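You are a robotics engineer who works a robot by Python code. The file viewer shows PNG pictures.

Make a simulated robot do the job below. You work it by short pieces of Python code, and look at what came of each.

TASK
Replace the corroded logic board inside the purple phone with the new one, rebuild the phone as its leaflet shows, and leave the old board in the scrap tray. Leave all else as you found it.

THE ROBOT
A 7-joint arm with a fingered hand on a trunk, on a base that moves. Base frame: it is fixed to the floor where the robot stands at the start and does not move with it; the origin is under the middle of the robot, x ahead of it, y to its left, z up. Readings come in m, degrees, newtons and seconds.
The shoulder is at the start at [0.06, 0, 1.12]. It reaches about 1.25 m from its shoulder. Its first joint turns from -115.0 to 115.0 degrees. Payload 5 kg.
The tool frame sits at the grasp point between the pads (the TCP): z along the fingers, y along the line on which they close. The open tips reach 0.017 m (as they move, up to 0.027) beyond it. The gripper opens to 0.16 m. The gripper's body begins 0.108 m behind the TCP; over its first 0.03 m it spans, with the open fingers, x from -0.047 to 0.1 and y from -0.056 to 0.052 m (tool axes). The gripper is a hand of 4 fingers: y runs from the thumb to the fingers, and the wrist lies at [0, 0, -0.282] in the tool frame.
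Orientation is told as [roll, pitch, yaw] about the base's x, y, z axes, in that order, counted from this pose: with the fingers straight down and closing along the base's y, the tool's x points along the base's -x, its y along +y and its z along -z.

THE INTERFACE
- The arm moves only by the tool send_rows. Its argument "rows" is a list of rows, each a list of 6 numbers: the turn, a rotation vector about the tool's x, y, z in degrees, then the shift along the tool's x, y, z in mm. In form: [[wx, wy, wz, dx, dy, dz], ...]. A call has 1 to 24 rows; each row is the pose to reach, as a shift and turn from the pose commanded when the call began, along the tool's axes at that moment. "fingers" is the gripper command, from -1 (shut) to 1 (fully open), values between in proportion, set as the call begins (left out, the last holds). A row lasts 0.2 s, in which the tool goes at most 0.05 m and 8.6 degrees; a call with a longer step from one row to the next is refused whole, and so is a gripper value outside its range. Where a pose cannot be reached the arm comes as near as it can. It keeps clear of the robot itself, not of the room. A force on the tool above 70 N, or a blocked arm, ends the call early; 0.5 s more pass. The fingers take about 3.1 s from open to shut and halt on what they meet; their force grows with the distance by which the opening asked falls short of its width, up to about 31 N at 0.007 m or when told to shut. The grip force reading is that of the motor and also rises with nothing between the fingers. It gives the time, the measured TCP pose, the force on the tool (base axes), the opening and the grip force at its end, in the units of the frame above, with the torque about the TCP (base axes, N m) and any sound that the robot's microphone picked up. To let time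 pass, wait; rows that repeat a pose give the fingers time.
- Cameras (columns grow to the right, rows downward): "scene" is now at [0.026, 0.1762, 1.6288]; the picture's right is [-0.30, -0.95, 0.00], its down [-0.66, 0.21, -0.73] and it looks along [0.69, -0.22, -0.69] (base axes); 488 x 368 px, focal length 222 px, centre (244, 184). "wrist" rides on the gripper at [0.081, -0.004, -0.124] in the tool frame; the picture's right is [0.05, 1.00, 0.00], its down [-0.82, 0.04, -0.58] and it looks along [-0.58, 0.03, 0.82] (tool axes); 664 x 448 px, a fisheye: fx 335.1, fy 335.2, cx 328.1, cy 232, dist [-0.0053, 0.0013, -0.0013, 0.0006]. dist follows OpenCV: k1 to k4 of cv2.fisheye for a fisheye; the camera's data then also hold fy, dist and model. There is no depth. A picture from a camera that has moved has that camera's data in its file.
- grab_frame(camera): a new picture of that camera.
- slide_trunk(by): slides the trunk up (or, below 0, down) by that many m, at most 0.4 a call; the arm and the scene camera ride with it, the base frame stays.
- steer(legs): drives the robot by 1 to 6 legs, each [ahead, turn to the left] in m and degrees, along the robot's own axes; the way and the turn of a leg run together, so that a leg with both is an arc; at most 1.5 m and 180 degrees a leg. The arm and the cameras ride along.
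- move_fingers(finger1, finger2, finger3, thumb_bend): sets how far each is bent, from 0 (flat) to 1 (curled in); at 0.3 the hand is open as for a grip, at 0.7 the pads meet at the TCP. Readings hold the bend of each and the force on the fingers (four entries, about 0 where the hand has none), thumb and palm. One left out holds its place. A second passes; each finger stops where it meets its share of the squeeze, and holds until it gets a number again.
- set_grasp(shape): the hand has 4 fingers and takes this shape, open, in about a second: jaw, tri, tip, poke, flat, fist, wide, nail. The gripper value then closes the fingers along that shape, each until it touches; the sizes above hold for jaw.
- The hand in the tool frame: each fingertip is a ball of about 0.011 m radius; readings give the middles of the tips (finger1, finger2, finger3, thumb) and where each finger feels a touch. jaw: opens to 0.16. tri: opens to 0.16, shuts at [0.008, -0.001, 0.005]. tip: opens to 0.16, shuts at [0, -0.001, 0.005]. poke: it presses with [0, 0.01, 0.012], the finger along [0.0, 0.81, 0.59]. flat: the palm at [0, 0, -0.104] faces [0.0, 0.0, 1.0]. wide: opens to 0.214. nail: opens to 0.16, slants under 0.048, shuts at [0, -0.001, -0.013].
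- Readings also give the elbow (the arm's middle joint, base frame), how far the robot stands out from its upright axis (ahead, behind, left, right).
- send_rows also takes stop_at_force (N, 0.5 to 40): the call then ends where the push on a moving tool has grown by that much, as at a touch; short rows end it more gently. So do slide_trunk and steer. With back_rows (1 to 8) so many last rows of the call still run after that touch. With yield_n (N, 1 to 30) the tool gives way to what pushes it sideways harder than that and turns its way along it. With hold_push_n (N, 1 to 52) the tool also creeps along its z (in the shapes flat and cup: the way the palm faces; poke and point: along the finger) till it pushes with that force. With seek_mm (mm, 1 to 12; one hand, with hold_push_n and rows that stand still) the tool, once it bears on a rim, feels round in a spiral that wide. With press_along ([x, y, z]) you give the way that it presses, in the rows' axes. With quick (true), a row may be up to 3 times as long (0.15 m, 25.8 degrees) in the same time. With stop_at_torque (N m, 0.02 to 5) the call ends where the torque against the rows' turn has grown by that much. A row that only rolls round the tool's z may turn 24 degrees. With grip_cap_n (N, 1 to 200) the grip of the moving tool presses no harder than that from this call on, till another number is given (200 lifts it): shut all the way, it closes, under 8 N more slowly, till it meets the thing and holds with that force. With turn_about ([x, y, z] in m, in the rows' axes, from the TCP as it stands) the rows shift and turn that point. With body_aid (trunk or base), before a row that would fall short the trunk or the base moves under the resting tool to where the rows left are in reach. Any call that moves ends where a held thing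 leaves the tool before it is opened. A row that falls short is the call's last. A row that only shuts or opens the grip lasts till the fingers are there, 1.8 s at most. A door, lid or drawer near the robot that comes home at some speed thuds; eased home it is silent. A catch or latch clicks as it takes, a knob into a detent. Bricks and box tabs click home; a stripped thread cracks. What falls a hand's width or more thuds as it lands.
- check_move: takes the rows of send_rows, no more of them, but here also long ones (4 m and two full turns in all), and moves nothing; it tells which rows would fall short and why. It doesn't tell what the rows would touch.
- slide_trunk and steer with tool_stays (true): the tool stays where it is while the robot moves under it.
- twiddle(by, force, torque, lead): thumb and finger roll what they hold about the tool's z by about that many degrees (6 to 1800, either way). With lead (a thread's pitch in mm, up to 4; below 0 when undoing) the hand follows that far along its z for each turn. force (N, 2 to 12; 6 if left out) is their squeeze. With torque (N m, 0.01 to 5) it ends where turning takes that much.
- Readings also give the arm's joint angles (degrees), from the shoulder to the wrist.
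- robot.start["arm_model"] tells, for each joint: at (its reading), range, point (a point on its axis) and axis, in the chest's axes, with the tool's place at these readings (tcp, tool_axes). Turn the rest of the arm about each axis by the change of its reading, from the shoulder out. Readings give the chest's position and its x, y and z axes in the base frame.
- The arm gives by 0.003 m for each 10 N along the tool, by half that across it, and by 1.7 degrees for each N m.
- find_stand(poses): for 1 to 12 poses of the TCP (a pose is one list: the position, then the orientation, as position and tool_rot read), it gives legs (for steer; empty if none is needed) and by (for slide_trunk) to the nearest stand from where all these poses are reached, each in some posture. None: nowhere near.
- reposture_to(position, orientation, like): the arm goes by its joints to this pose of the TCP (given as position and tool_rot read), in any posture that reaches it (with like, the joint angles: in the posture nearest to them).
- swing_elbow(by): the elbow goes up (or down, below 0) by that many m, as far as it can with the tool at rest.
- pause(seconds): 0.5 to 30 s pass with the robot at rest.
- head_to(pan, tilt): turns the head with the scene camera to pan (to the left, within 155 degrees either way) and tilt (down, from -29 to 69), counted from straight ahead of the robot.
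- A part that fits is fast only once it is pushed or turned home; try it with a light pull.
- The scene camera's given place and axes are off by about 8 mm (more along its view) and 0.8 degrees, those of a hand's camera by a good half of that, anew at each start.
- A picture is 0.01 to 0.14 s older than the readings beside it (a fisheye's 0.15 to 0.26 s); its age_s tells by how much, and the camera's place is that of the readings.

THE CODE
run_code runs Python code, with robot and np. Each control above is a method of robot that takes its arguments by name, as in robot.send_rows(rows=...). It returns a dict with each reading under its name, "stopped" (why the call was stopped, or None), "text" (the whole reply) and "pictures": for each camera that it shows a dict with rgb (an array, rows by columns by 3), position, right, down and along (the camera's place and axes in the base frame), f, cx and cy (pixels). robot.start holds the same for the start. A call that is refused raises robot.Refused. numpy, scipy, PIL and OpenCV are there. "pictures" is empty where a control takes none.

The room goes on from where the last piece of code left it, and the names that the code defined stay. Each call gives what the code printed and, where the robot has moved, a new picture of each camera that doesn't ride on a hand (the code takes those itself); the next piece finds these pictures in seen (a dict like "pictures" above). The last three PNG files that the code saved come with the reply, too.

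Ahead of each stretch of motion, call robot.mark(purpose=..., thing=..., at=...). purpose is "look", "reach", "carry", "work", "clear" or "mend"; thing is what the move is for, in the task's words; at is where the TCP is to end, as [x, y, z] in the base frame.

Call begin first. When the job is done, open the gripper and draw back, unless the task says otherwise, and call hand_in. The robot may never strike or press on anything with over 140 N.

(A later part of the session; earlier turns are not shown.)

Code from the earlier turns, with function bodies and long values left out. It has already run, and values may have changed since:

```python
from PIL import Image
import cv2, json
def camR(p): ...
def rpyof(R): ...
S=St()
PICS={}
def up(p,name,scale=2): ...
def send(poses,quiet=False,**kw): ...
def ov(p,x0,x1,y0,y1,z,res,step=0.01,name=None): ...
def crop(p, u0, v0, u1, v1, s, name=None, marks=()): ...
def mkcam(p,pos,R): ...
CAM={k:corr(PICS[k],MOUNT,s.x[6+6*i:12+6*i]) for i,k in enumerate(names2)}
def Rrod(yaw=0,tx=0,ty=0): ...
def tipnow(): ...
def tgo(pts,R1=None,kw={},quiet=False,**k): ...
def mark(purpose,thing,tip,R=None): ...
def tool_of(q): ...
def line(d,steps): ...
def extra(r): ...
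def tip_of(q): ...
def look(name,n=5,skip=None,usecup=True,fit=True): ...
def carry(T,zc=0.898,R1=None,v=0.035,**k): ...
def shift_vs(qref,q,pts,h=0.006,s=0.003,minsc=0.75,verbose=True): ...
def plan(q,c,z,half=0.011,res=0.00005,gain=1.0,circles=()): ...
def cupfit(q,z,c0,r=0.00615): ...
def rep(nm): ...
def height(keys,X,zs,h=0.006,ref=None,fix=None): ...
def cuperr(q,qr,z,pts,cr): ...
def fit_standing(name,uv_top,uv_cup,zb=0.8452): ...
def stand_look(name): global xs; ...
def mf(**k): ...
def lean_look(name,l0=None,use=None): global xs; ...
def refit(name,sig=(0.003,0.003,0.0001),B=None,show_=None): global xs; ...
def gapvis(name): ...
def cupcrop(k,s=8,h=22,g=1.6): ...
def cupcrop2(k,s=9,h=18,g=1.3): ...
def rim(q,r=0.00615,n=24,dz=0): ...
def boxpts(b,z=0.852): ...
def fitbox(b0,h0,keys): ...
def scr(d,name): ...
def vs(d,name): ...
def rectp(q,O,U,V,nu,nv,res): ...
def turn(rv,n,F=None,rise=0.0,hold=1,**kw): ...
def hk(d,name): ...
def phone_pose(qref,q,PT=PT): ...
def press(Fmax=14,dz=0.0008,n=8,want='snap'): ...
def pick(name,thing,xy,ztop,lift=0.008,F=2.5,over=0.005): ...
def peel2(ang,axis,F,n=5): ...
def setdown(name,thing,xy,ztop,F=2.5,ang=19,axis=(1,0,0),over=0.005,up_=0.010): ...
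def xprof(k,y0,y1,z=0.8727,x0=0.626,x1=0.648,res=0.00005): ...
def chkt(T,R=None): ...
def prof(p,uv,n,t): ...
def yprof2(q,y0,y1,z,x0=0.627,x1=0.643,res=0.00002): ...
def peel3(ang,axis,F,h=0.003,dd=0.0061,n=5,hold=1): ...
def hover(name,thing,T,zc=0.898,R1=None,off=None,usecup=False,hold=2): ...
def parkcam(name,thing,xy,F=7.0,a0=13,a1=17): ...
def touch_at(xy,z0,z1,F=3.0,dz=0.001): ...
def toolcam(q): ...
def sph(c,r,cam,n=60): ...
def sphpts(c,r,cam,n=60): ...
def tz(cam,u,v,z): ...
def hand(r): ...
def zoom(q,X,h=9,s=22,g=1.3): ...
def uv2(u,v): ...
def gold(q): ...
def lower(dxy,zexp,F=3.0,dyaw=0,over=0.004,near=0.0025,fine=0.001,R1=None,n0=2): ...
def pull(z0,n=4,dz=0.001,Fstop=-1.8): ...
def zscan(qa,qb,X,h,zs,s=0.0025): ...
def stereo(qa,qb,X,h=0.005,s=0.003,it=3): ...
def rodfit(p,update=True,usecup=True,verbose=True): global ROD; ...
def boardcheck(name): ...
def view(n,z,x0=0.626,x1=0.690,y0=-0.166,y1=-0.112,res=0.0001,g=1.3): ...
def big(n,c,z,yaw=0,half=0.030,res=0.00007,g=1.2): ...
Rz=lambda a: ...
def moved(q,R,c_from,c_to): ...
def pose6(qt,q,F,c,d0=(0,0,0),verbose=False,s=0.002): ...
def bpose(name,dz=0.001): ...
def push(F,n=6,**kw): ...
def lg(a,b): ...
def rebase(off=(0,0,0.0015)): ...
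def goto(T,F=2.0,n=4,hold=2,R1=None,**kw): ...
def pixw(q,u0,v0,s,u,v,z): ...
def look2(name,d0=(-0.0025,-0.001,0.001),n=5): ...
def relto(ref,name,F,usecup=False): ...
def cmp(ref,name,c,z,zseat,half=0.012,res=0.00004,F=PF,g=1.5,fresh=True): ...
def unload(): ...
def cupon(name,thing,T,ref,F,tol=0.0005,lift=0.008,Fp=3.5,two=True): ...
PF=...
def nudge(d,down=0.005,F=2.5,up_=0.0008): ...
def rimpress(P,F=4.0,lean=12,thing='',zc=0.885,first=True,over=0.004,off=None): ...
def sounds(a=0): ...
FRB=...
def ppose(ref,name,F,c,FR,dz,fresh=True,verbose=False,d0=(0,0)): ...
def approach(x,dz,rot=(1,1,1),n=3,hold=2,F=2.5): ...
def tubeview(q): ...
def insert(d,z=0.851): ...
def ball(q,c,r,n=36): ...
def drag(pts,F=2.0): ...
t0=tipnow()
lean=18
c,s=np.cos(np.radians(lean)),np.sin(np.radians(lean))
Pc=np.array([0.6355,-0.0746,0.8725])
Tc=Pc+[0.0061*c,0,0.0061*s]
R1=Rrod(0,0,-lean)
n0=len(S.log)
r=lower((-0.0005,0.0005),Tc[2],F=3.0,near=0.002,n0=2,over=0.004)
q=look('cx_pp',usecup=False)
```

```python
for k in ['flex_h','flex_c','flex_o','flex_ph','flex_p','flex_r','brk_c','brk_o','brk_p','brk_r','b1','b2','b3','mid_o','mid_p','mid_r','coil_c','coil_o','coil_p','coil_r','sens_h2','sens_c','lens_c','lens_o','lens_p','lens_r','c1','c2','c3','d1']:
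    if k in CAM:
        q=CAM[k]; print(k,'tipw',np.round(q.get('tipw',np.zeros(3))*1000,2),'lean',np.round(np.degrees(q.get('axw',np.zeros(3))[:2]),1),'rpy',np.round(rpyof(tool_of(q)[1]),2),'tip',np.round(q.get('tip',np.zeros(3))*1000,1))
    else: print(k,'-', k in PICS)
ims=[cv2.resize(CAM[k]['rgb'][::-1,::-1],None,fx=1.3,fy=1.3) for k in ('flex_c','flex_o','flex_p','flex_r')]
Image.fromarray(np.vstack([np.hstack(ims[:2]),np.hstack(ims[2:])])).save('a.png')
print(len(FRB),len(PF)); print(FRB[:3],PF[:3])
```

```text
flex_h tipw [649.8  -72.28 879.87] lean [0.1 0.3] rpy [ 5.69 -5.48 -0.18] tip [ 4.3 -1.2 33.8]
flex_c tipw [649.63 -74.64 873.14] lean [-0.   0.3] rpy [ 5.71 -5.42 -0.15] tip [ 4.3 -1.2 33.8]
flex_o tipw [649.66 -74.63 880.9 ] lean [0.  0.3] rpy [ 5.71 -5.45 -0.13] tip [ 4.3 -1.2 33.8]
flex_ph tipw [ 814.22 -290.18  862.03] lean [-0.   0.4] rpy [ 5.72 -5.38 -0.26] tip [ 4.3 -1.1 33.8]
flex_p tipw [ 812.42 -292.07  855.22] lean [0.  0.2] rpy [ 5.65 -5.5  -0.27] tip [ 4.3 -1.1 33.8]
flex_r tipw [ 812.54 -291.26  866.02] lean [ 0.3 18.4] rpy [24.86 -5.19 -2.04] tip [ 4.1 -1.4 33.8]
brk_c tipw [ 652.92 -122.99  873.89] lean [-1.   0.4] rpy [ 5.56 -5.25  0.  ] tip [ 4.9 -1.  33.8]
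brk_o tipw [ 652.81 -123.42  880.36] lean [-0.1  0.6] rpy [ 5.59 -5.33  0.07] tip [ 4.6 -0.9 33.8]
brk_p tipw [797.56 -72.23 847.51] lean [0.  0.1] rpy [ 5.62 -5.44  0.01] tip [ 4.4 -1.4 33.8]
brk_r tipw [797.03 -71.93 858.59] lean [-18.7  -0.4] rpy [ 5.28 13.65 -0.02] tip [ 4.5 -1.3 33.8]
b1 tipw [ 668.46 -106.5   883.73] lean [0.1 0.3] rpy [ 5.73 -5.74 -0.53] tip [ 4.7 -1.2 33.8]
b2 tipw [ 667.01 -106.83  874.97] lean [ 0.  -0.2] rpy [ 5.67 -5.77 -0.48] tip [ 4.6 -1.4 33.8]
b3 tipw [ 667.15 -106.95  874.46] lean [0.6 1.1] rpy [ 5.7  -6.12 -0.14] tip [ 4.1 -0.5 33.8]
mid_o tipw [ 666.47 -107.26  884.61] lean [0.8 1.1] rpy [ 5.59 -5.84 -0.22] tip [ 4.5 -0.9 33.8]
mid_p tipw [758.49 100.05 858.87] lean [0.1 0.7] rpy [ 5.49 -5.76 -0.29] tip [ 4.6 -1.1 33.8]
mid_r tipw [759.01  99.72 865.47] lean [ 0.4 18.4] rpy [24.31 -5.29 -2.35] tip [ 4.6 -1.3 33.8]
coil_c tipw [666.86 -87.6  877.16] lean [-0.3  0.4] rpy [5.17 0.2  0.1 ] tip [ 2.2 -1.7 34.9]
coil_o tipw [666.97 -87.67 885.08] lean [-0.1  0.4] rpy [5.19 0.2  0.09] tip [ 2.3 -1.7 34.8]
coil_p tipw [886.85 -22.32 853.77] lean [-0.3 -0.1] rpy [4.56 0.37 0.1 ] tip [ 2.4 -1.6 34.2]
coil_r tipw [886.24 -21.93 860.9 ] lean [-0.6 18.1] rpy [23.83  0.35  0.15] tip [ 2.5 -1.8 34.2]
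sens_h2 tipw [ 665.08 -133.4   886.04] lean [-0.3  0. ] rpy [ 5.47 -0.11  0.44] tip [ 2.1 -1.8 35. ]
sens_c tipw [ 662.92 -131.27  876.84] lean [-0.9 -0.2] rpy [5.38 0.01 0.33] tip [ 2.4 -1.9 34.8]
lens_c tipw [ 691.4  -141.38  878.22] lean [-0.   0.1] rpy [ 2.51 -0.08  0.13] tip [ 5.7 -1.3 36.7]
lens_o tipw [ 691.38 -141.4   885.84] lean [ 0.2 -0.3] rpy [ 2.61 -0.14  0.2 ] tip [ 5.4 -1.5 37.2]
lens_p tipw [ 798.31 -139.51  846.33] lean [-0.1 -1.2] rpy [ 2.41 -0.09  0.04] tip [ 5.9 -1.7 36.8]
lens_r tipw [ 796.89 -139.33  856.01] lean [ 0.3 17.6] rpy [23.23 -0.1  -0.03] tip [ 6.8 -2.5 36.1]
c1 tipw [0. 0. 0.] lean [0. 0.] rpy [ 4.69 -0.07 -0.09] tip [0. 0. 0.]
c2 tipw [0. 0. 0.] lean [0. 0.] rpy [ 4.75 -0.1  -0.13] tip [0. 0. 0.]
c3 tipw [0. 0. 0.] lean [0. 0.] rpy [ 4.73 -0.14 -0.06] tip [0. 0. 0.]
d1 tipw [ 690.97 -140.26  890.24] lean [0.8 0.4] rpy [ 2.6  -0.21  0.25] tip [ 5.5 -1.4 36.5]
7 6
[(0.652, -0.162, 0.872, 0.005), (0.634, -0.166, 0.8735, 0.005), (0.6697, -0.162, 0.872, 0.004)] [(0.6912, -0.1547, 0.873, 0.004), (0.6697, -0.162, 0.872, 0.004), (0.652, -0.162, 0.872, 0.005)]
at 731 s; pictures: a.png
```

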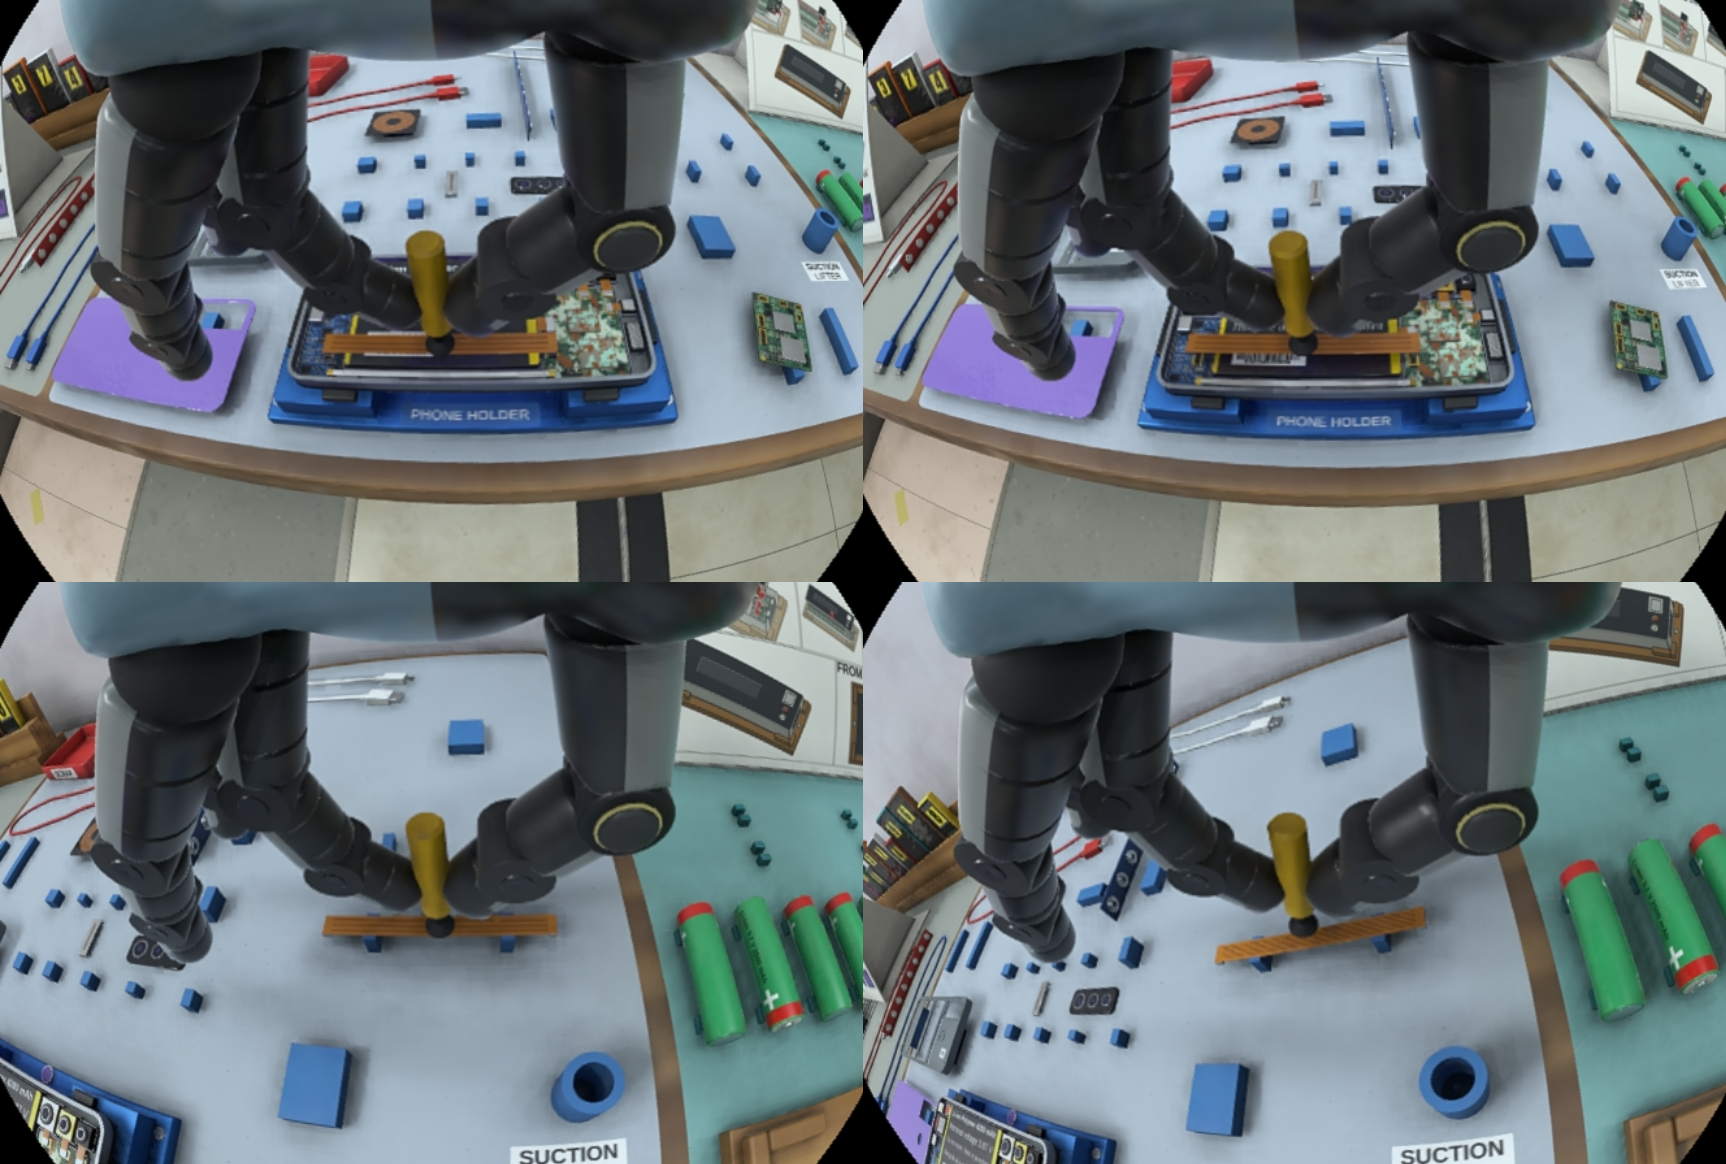

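```python
n0=len(S.log)
rebase((0,0,0.0018))
R1=Rrod(0,0,0); Tf=np.array([0.8124,-0.292,0.8552])
mark('reach','orange flex cable',Tf,R1)
S.off=np.array([0.0,-0.0008,0.001])
r=carry(Tf+[0,0,0.006],0.895,R1,hold=2); print(r['force'],r['stopped'],extra(r))
q=look('fx_h'); up(q,'a.png',2)
ims=[ov(CAM[k],0.800,0.825,-0.352,-0.232,0.8552,0.0001,0.005) for k in ('flex_p','flex_r','fx_h')]
Image.fromarray(np.vstack(ims)).save('b.png'); sounds(n0)
```

```text
[0.0, 0.2, -1.0] None []
rod tip [ 4.84 -1.45 39.98] pitch 6.12 roll -4.56 med 0.22 pinch x 1.11
loc n 208 med 0.126 d [-0.75 -0.06 -0.37] [ 0.01 -0.2   0.14]
fx_h tip [ 813.44 -292.98  860.54] lean [0.53 0.34] off [ 0.89 -1.87  0.33] ['touch: [-, [-0.0001, 0.0062, 0.005], -, [-0.0002, -0.0071, 0.003]]']
at 734 s; pictures: scene, a.png, b.png
```

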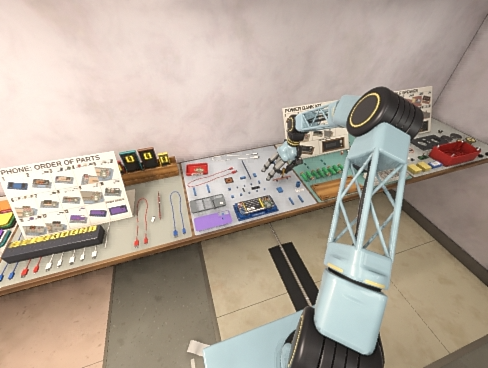

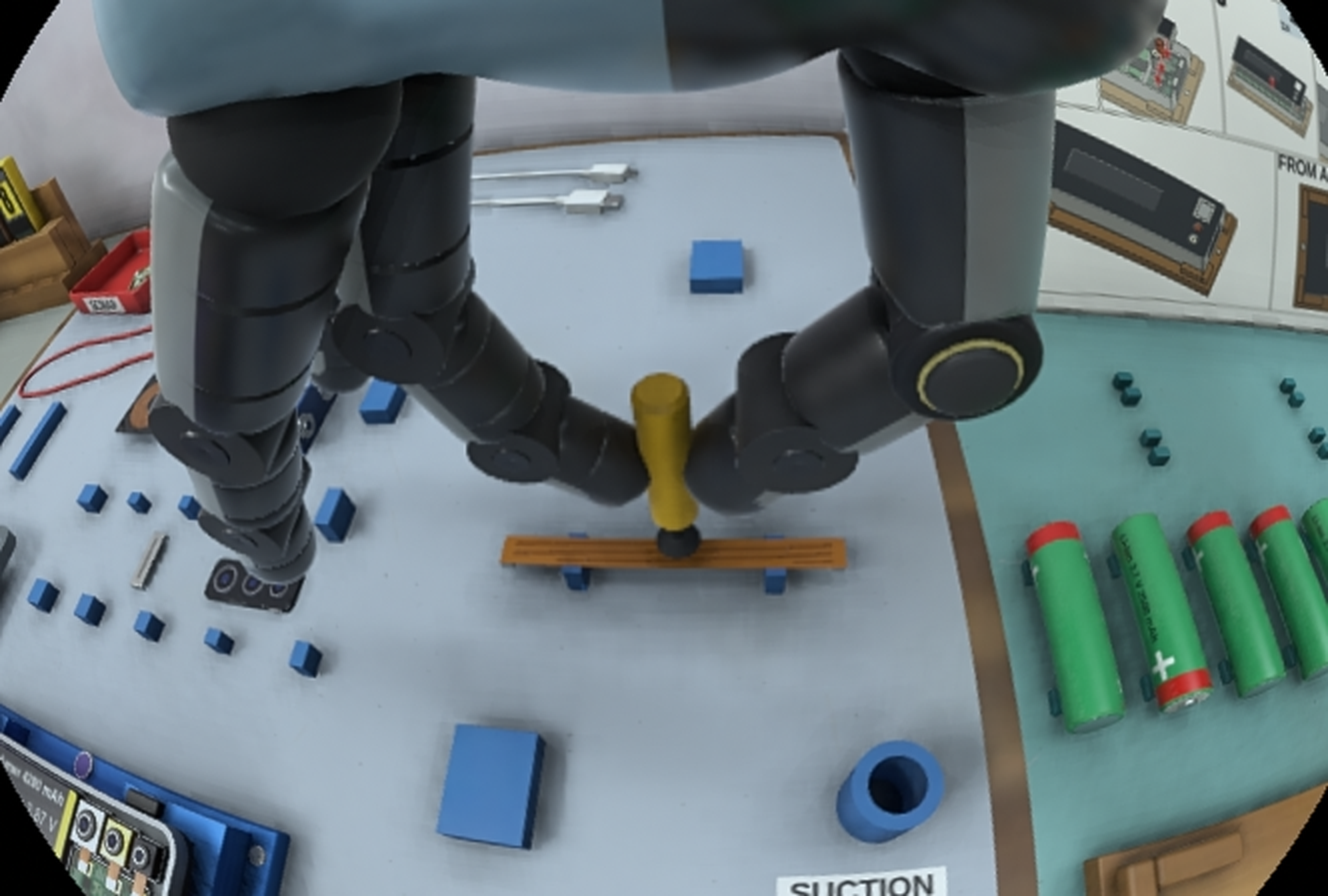

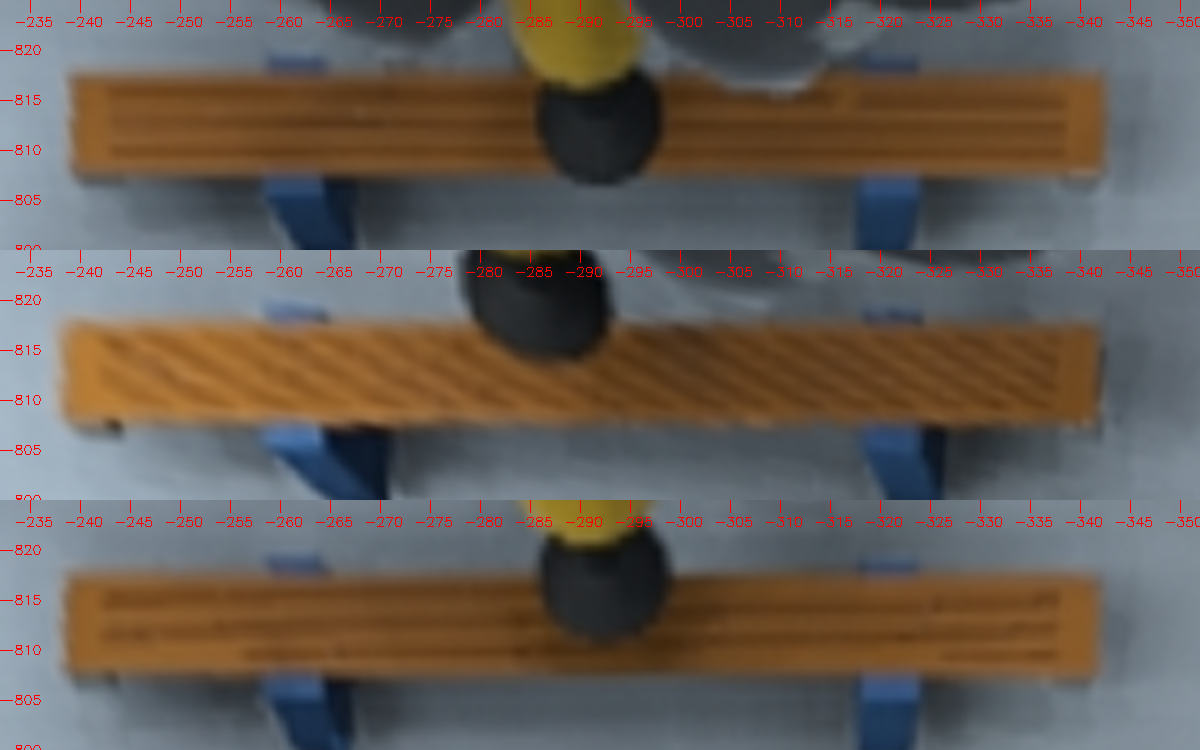

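```python
n0=len(S.log)
Tf=np.array([0.8126,-0.2915,0.8552])
mark('work','orange flex cable',Tf+[0,0,0.008])
d=Tf-q['tipw']
r=lower(d[:2],Tf[2],F=3.5,near=0.001,n0=2,over=0.005)
q=look('fx_c',usecup=False)
ps_=line([0,0,0.008],[1,1,1.5,2]); r=send(ps_+[ps_[-1]],quiet=True); print(r['force'],extra(r))
q=look('fx_o',usecup=False)
ims=[ov(CAM['fx_c'],0.800,0.825,-0.352,-0.232,0.8552,0.0001,0.005),ov(q,0.800,0.825,-0.352,-0.232,q['tipw'][2],0.0001,0.005)]
Image.fromarray(np.vstack(ims)).save('b.png'); sounds(n0)
```

```text
lower: stopped in row 7:  of 8 tip [ 811.7 -289.6  853.8] F [0.5, -0.5, 1.1] 30.7 []
rod tip [ 4.65 -1.3  39.92] pitch 5.82 roll -4.46 med 0.19 pinch x 1.10
loc n 221 med 0.135 d [-0.99 -0.05 -0.12] [-0.17 -0.21  0.06]
fx_c tip [ 812.6  -289.82  854.96] lean [0.87 0.41] off [ 0.71 -0.33  1.02] ['touch: [-, [0.0, 0.0058, 0.0044], -, [0.0005, -0.0066, 0.0031]]']
[0.7, -0.7, 0.4] []
rod tip [ 4.8  -1.37 39.99] pitch 6.05 roll -4.52 med 0.18 pinch x 1.10
loc n 211 med 0.119 d [-0.32  1.21  0.06] [-0.06 -0.13  0.13]
fx_o tip [ 812.44 -290.24  860.04] lean [0.58 0.37] off [ 0.69 -0.69 -1.81] ['touch: [-, [0.0, 0.0063, 0.0051], -, [0.0003, -0.0068, 0.0033]]']
at 737 s; pictures: scene, b.png
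```

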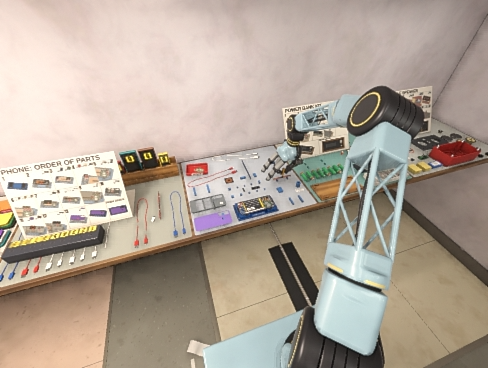

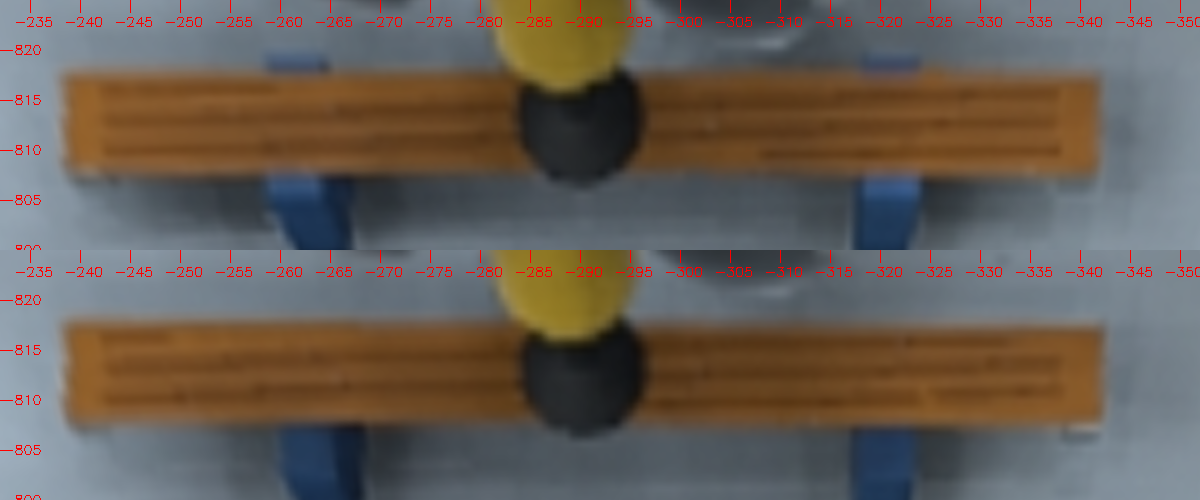

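```python
n0=len(S.log)
Ts=np.array([0.6497,-0.0734,0.8731]); R1=Rrod(-0.1,0,0)
mark('carry','orange flex cable',Ts,R1)
S.p=S.p+[0,0,-0.002]; S.off=np.array([0.0,-0.0022,0.0013])
r=carry(Ts+[0,0,0.005],0.893,R1,hold=2); print(r['force'],r['stopped'],extra(r))
q=look('fx_ph',usecup=False); up(q,'b.png',2)
FRX=[(0.652,-0.162,0.872,0.005),(0.634,-0.166,0.8735,0.005),(0.6697,-0.162,0.872,0.004)]+list(FRB[3:])
print(FRB)
d=shift_vs(CAM['flex_c'],q,FRB,minsc=0.7); print(np.round(d*1000,2))
qf=mkcam(q,q['position']-d-[0,0,q['tipw'][2]-0.8731],camR(q))
ims=[ov(k,0.638,0.661,-0.135,-0.015,0.8731,0.0001,0.005) for k in (CAM['flex_c'],qf,q)]
Image.fromarray(np.clip(np.vstack(ims)*1.3,0,255).astype(np.uint8)).save('a.png'); sounds(n0)
```

```text
[0.0, -0.2, 0.3] None []
rod tip [ 4.77 -1.52 39.96] pitch 6.01 roll -4.54 med 0.11 pinch x 1.10
loc n 231 med 0.164 d [ 1.04 -1.85 -0.3 ] [-0.05 -0.21  0.19]
fx_ph tip [650.24 -73.29 879.92] lean [0.32 0.37] off [ 0.52 -1.93  3.11] ['touch: [-, [-0.0001, 0.0059, 0.0048], -, [0.0, -0.0067, 0.0043]]']
[(0.652, -0.162, 0.872, 0.005), (0.634, -0.166, 0.8735, 0.005), (0.6697, -0.162, 0.872, 0.004), (0.65, -0.02, 0.87, 0.006), (0.633, -0.01, 0.8735, 0.005), (0.6245, -0.03, 0.87, 0.006), (0.6912, -0.1547, 0.873, 0.004)]
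    [ 652. -162.  872.] [ 0.89 -0.16] 0.98
    [ 634.  -166.   873.5] [-0.04 -0.21] 0.99
    [ 669.7 -162.   872. ] [-0.1  -0.22] 0.98
    [650. -20. 870.] [3. 3.] -1.0
    [633.  -10.  873.5] [-0.   -0.16] 0.98
    [624.5 -30.  870. ] [ 0.03 -0.12] 0.93
    [ 691.2 -154.7  873. ] [ 1.32 -2.86] 0.38
[-0.   -0.16  0.  ]
at 740 s; pictures: scene, b.png, a.png
```

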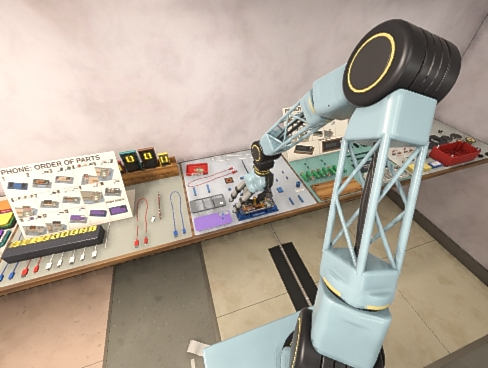

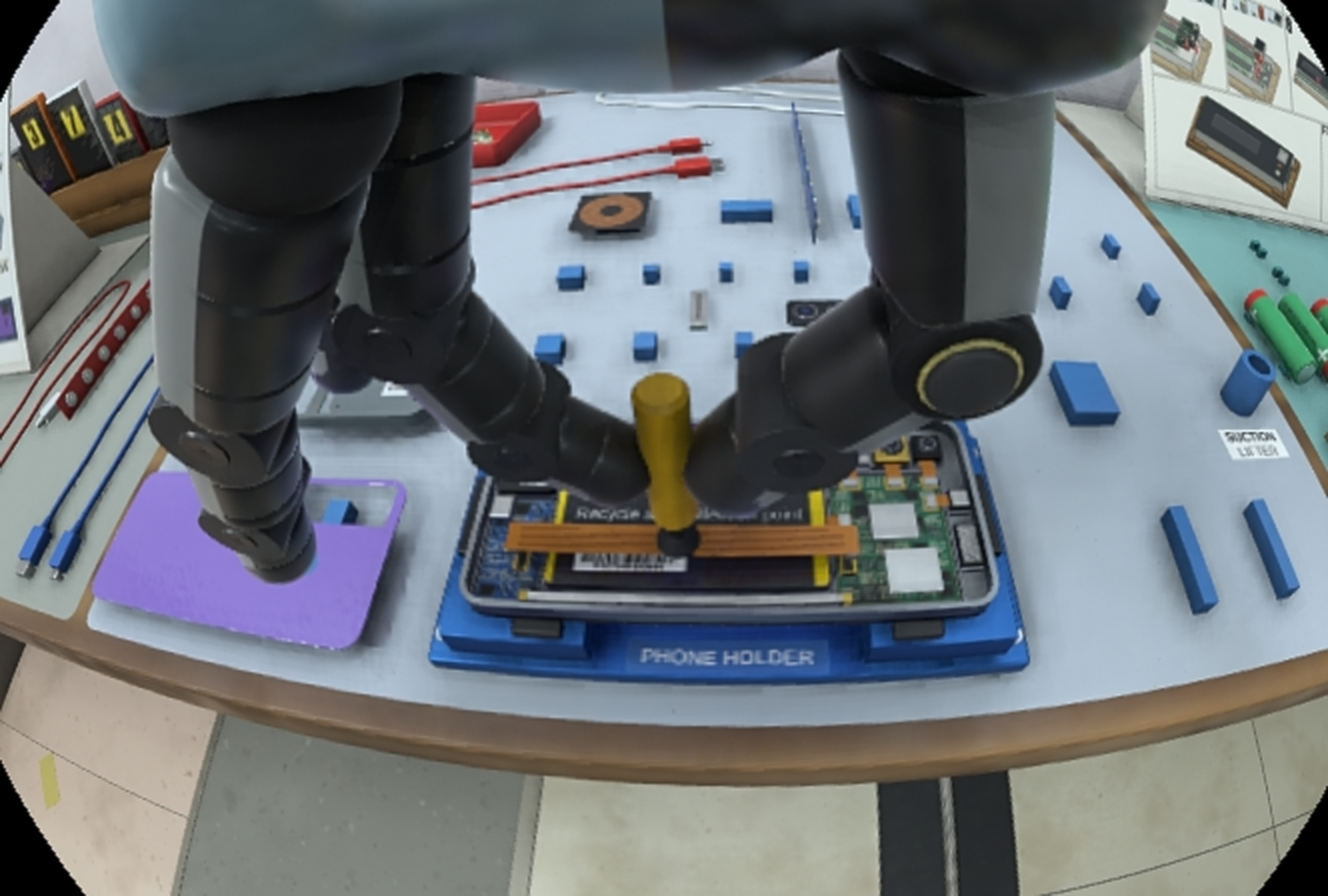

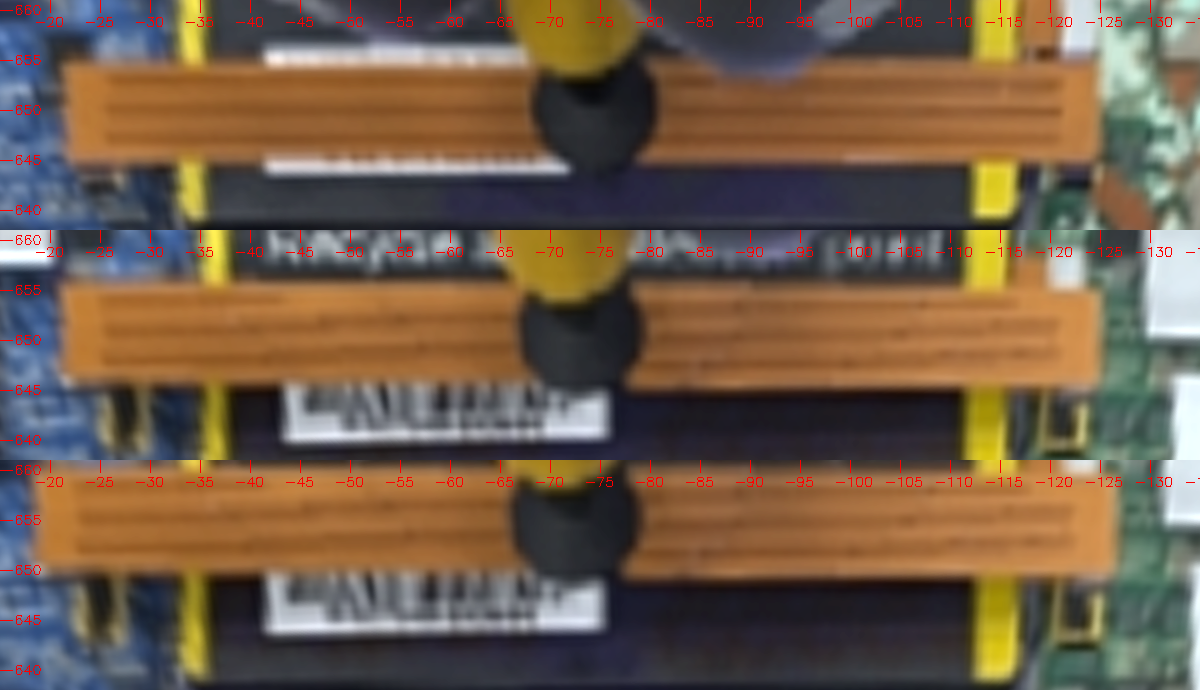

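```python
n0=len(S.log)
r=lower((-0.0007,0.0),0.8735,F=2.0,dyaw=0.55,near=0.002,n0=2,over=0.004)
q=look('fx_p',usecup=False)
d=shift_vs(CAM['flex_c'],q,FRB,minsc=0.7,verbose=False); print(np.round(d*1000,2))
qf=mkcam(q,q['position']-d-[0,0,q['tipw'][2]-0.8731],camR(q))
ims=[ov(k,0.638,0.661,-0.135,-0.015,0.8731,0.0001,0.005) for k in (CAM['flex_c'],qf,q)]
Image.fromarray(np.clip(np.vstack(ims)*1.3,0,255).astype(np.uint8)).save('a.png'); sounds(n0)
```

```text
lower: stopped in row 8:  of 8 tip [649.  -71.4 871.9] F [-0.3, -0.1, 0.6] 31.0 []
rod tip [ 4.76 -1.44 39.88] pitch 6.00 roll -4.44 med 0.12 pinch x 1.10
loc n 246 med 0.162 d [ 0.4  -2.28  2.01] [-0.12 -0.1   0.14]
fx_p tip [650.08 -73.18 872.78] lean [0.14 0.4 ] off [ 1.06 -1.9   0.83] ['touch: [-, [0.0001, 0.0056, 0.0053], -, [0.0002, -0.007, 0.0045]]']
[0.31 0.27 0.  ]
at 742 s; pictures: scene, a.png
```

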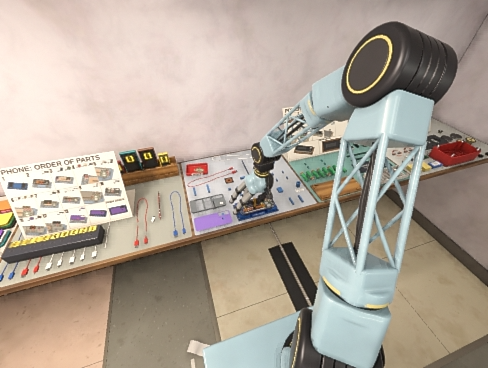

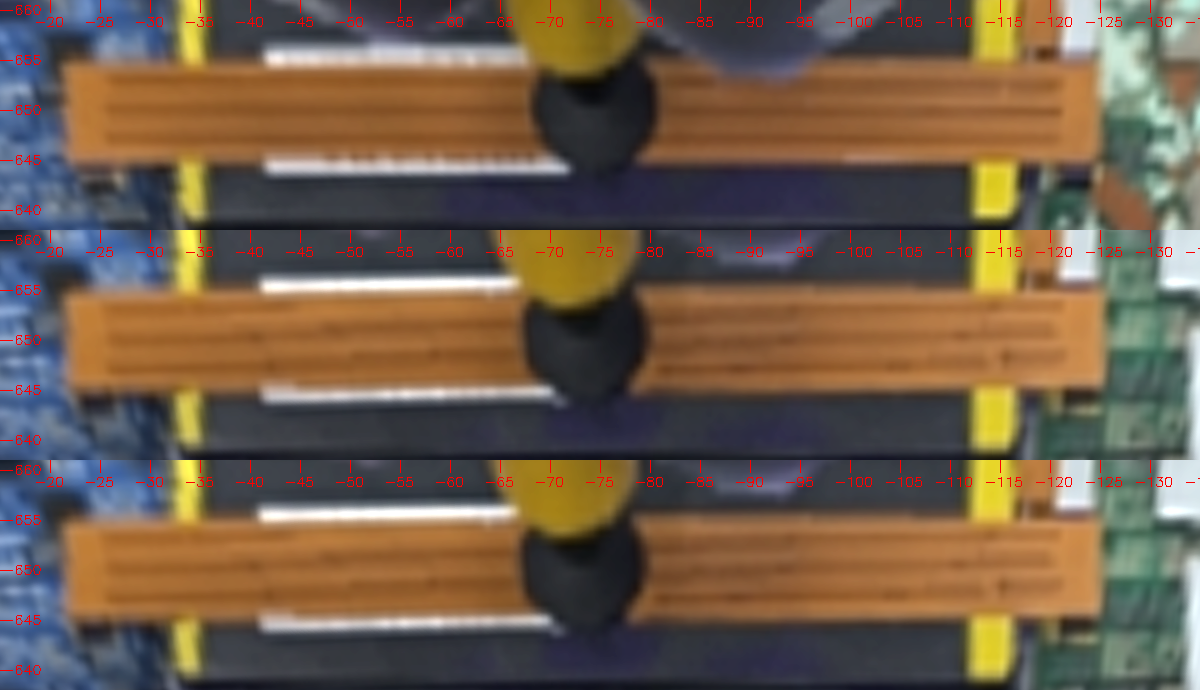

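```python
n0=len(S.log)
mark('work','orange flex cable',tipnow()+S.off,Rrod(0,19,0))
r=peel2(19,(1,0,0),3.5)
q=look('fx_q',usecup=False); up(q,'a.png',2); sounds(n0)
```

```text
peel: tip [649.2 -71.1 873.2] F [-0.5, -0.3, 6.8] Tq [-0.01, -0.05, 0.02] grip 30.4 ['heard: snap']
rod tip [ 4.79 -0.55 39.68] pitch 6.08 roll -3.62 med 0.12 pinch x 1.10
loc n 226 med 0.162 d [ 0.05 -2.    1.76] [-0.38 -0.13  0.23]
fx_q tip [649.73 -73.42 874.8 ] lean [-0.12 19.34] off [ 0.62 -3.03  1.11] ['touch: [-, [-0.0001, 0.0065, 0.0043], -, [-0.0001, -0.0064, 0.0032]]']
453 743.4 ['heard: snap']
at 743 s; pictures: scene, a.png
```

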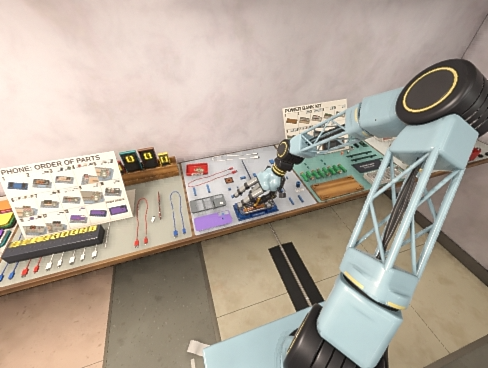

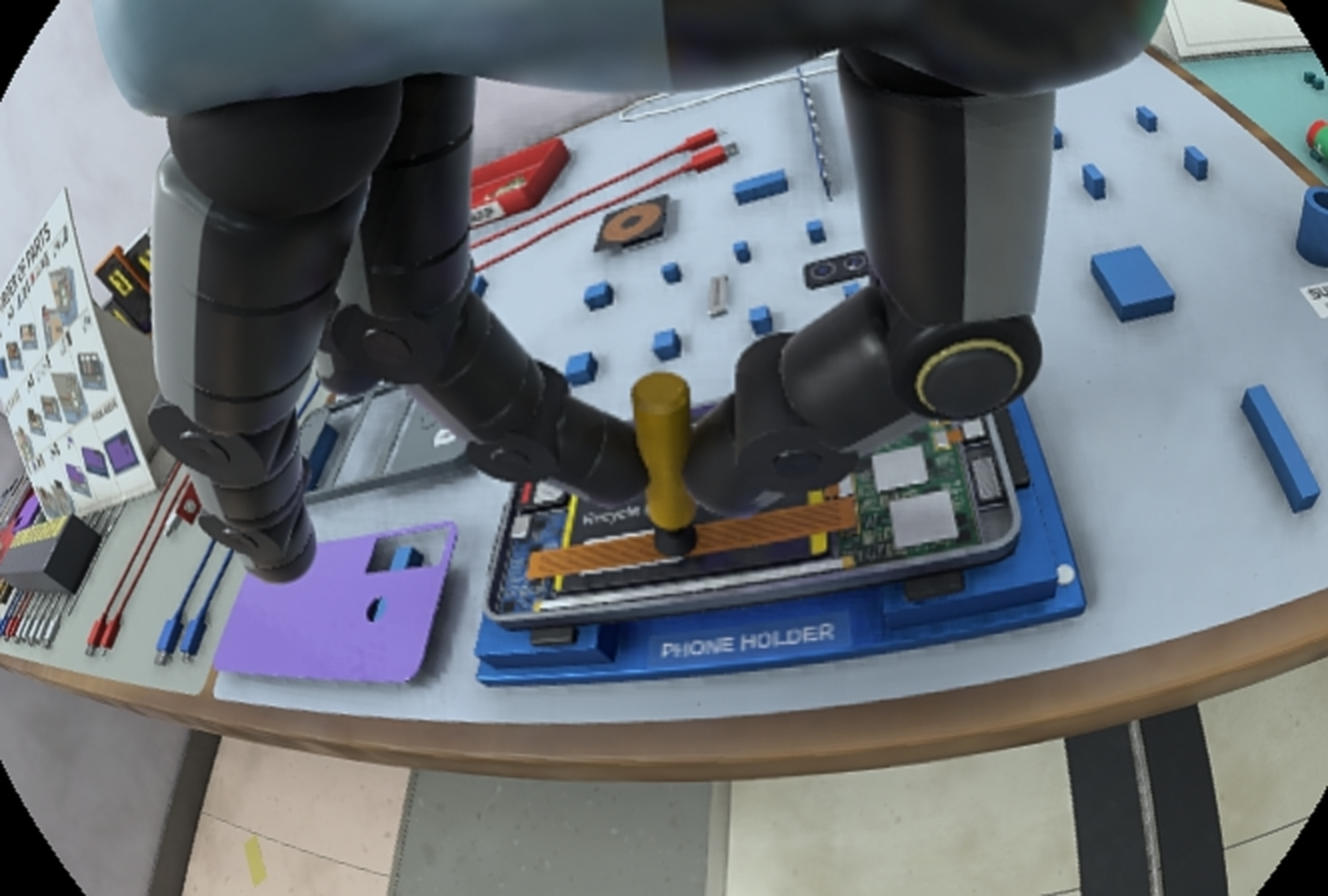

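```python
n0=len(S.log)
unload()
R1=Rrod(0,0,0); Tb=np.array([0.7976,-0.0722,0.8475])
mark('reach','connector bracket',Tb,R1)
S.off=np.array([0.0002,-0.0003,0.001])
r=carry(Tb+[0,0,0.006],0.893,R1,hold=2); print(r['force'],r['stopped'],extra(r))
q=look('bk_h'); up(q,'a.png',2)
ims=[ov(CAM[k],0.778,0.818,-0.087,-0.057,0.8475,0.00006,0.005) for k in ('brk_p','brk_r','bk_h')]
ims2=[ov(CAM[k],0.633,0.673,-0.138,-0.108,0.8739,0.00006,0.005) for k in ('e1','brk_c','fx_q')]
Image.fromarray(np.clip(np.vstack([np.hstack(ims),np.hstack(ims2)])*1.3,0,255).astype(np.uint8)).save('b.png'); sounds(n0)
```

```text
[0.6, 0.4, 0.0] None []
rod tip [ 4.77 -1.51 40.03] pitch 6.00 roll -4.53 med 0.16 pinch x 1.10
loc n 247 med 0.188 d [-2.15 -1.45  0.5 ] [ 0.01 -0.11  0.24]
bk_h tip [796.39 -76.07 854.17] lean [ 0.41 -0.8 ] off [-1.07 -3.23  2.07] ['touch: [-, [-0.0001, 0.0055, 0.005], -, [0.0004, -0.0069, 0.004]]']
at 746 s; pictures: scene, a.png, b.png
```

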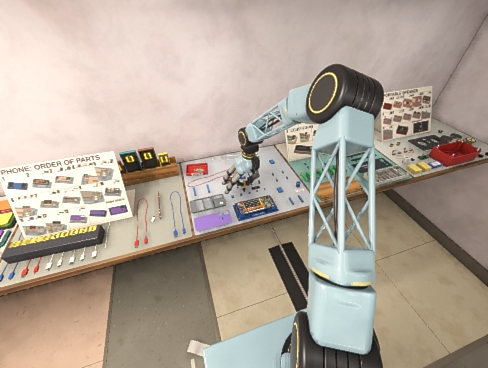

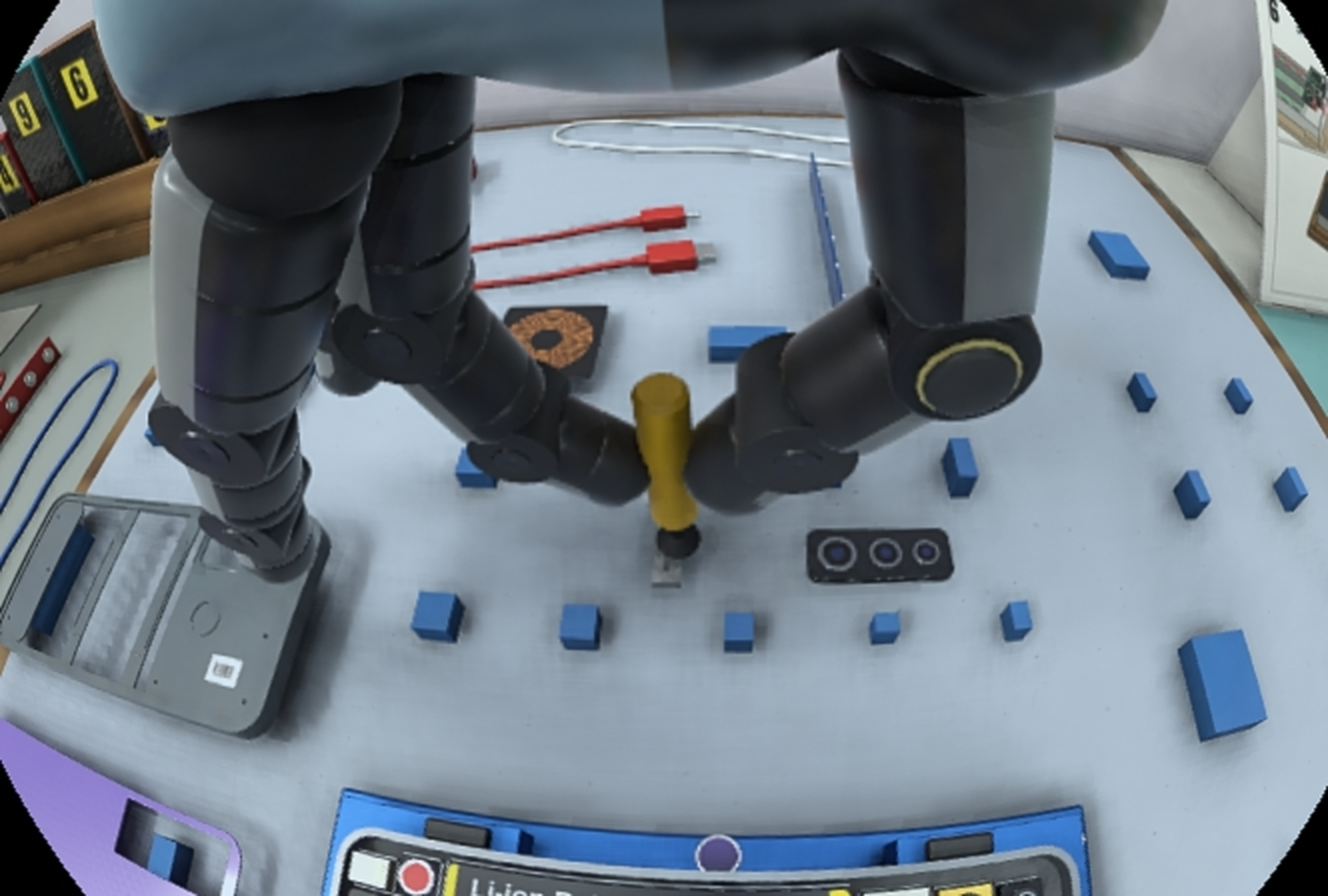

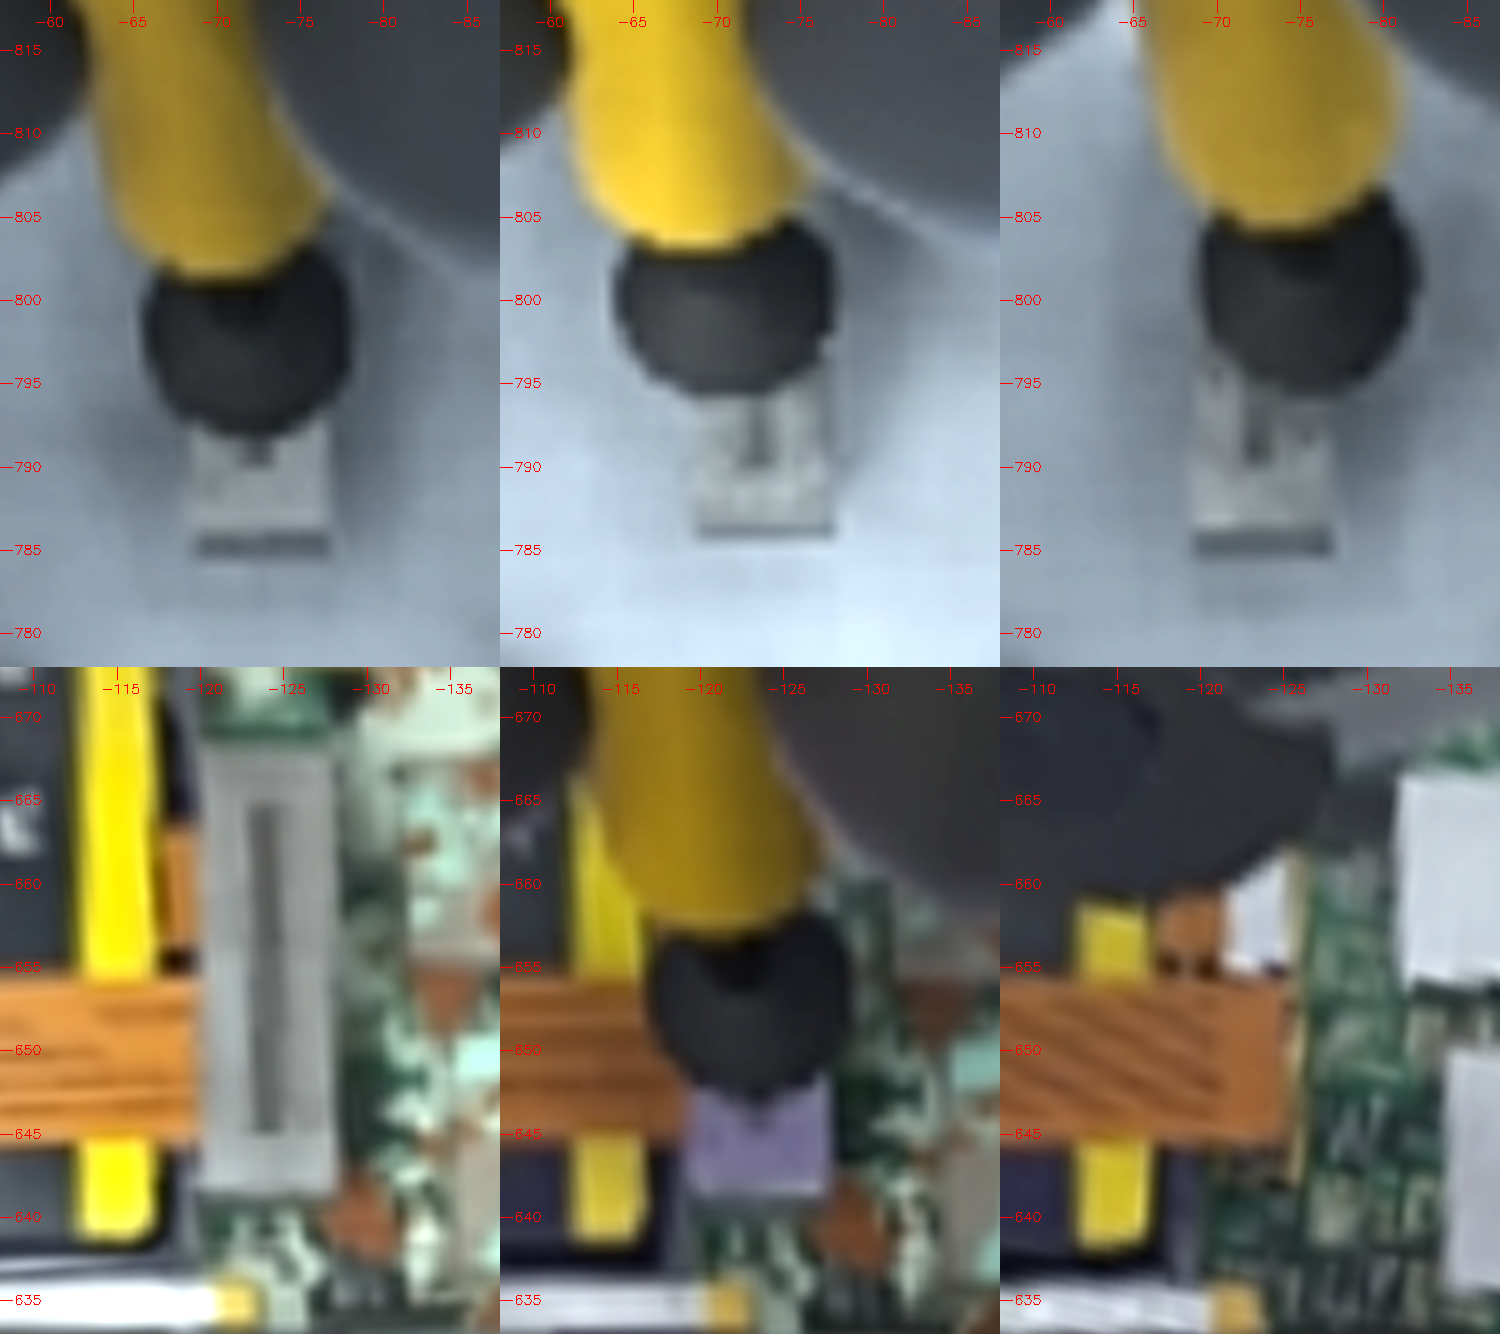

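```python
n0=len(S.log)
Tb=np.array([0.7985,-0.0727,0.8475])
mark('work','connector bracket',Tb+[0,0,0.008])
r=goto(Tb+[0,0,0.0025],F=0,n=2,hold=2); q=look('bk_h2',usecup=False)
d=Tb-q['tipw']; print(d*1000); d=np.where(np.abs(d)>0.0004,d,0)
r=lower(d[:2],Tb[2],F=3.5,near=0.001,n0=1,over=0.005)
q=look('bk_c',usecup=False)
ps_=line([0,0,0.008],[1,1,1.5,2]); r=send(ps_+[ps_[-1]],quiet=True); print(r['force'],extra(r))
q=look('bk_o',usecup=False)
ims=[ov(CAM[k],0.778,0.818,-0.087,-0.057,z,0.00006,0.005) for k,z in (('brk_p',0.8475),('bk_c',0.8475),('bk_o',q['tipw'][2]))]
Image.fromarray(np.clip(np.hstack(ims)*1.3,0,255).astype(np.uint8)).save('b.png'); sounds(n0)
```

```text
pos [0.8014, -0.0716, 0.8885] F [-0.5, -1.0, -0.5] w 0.0103 grip 31.2 ff [0.1, 28.3, 0.0, 0.0, 28.3, 0.0] tips [-0.0005, 0.0135, 0.0059] [0.0004, -0.0155, 0.0031] ['touch: [-, [0.0001, 0.0067, 0.0053], -, [0.0, -0.0067, 0.0043]]'] None
rod tip [ 4.76 -1.6  40.02] pitch 5.99 roll -4.66 med 0.10 pinch x 1.10
loc n 243 med 0.192 d [-1.32 -1.62  2.27] [ 0.02 -0.16  0.2 ]
bk_h2 tip [799.15 -71.87 850.44] lean [ 0.42 -0.93] off [-0.42 -2.31  2.52] ['touch: [-, [0.0001, 0.0067, 0.0053], -, [0.0, -0.0067, 0.0043]]']
[-0.6472 -0.8267 -2.9448]
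lower: stopped in row 5:  of 7 tip [798.9 -70.4 844.6] F [0.1, -0.4, 0.9] 31.2 []
rod tip [ 4.88 -1.47 39.96] pitch 6.19 roll -4.48 med 0.11 pinch x 1.10
loc n 242 med 0.173 d [-0.65 -0.78  1.96] [-0.12 -0.2   0.14]
bk_c tip [798.53 -72.51 846.73] lean [ 0.19 -0.82] off [-0.27 -2.25  2.09] ['touch: [-, [0.0, 0.0062, 0.0047], -, [0.0004, -0.0066, 0.0038]]']
[-0.2, 0.4, 0.5] []
rod tip [ 4.82 -1.64 40.03] pitch 6.08 roll -4.67 med 0.17 pinch x 1.10
loc n 240 med 0.187 d [-1.4  -2.63 -0.64] [-0.08 -0.14  0.09]
bk_o tip [798.6  -72.57 852.52] lean [ 0.33 -0.95] off [-0.27 -2.14 -0.04] ['touch: [-, [0.0001, 0.0059, 0.0052], -, [0.0002, -0.0072, 0.0047]]']
at 749 s; pictures: scene, b.png
```

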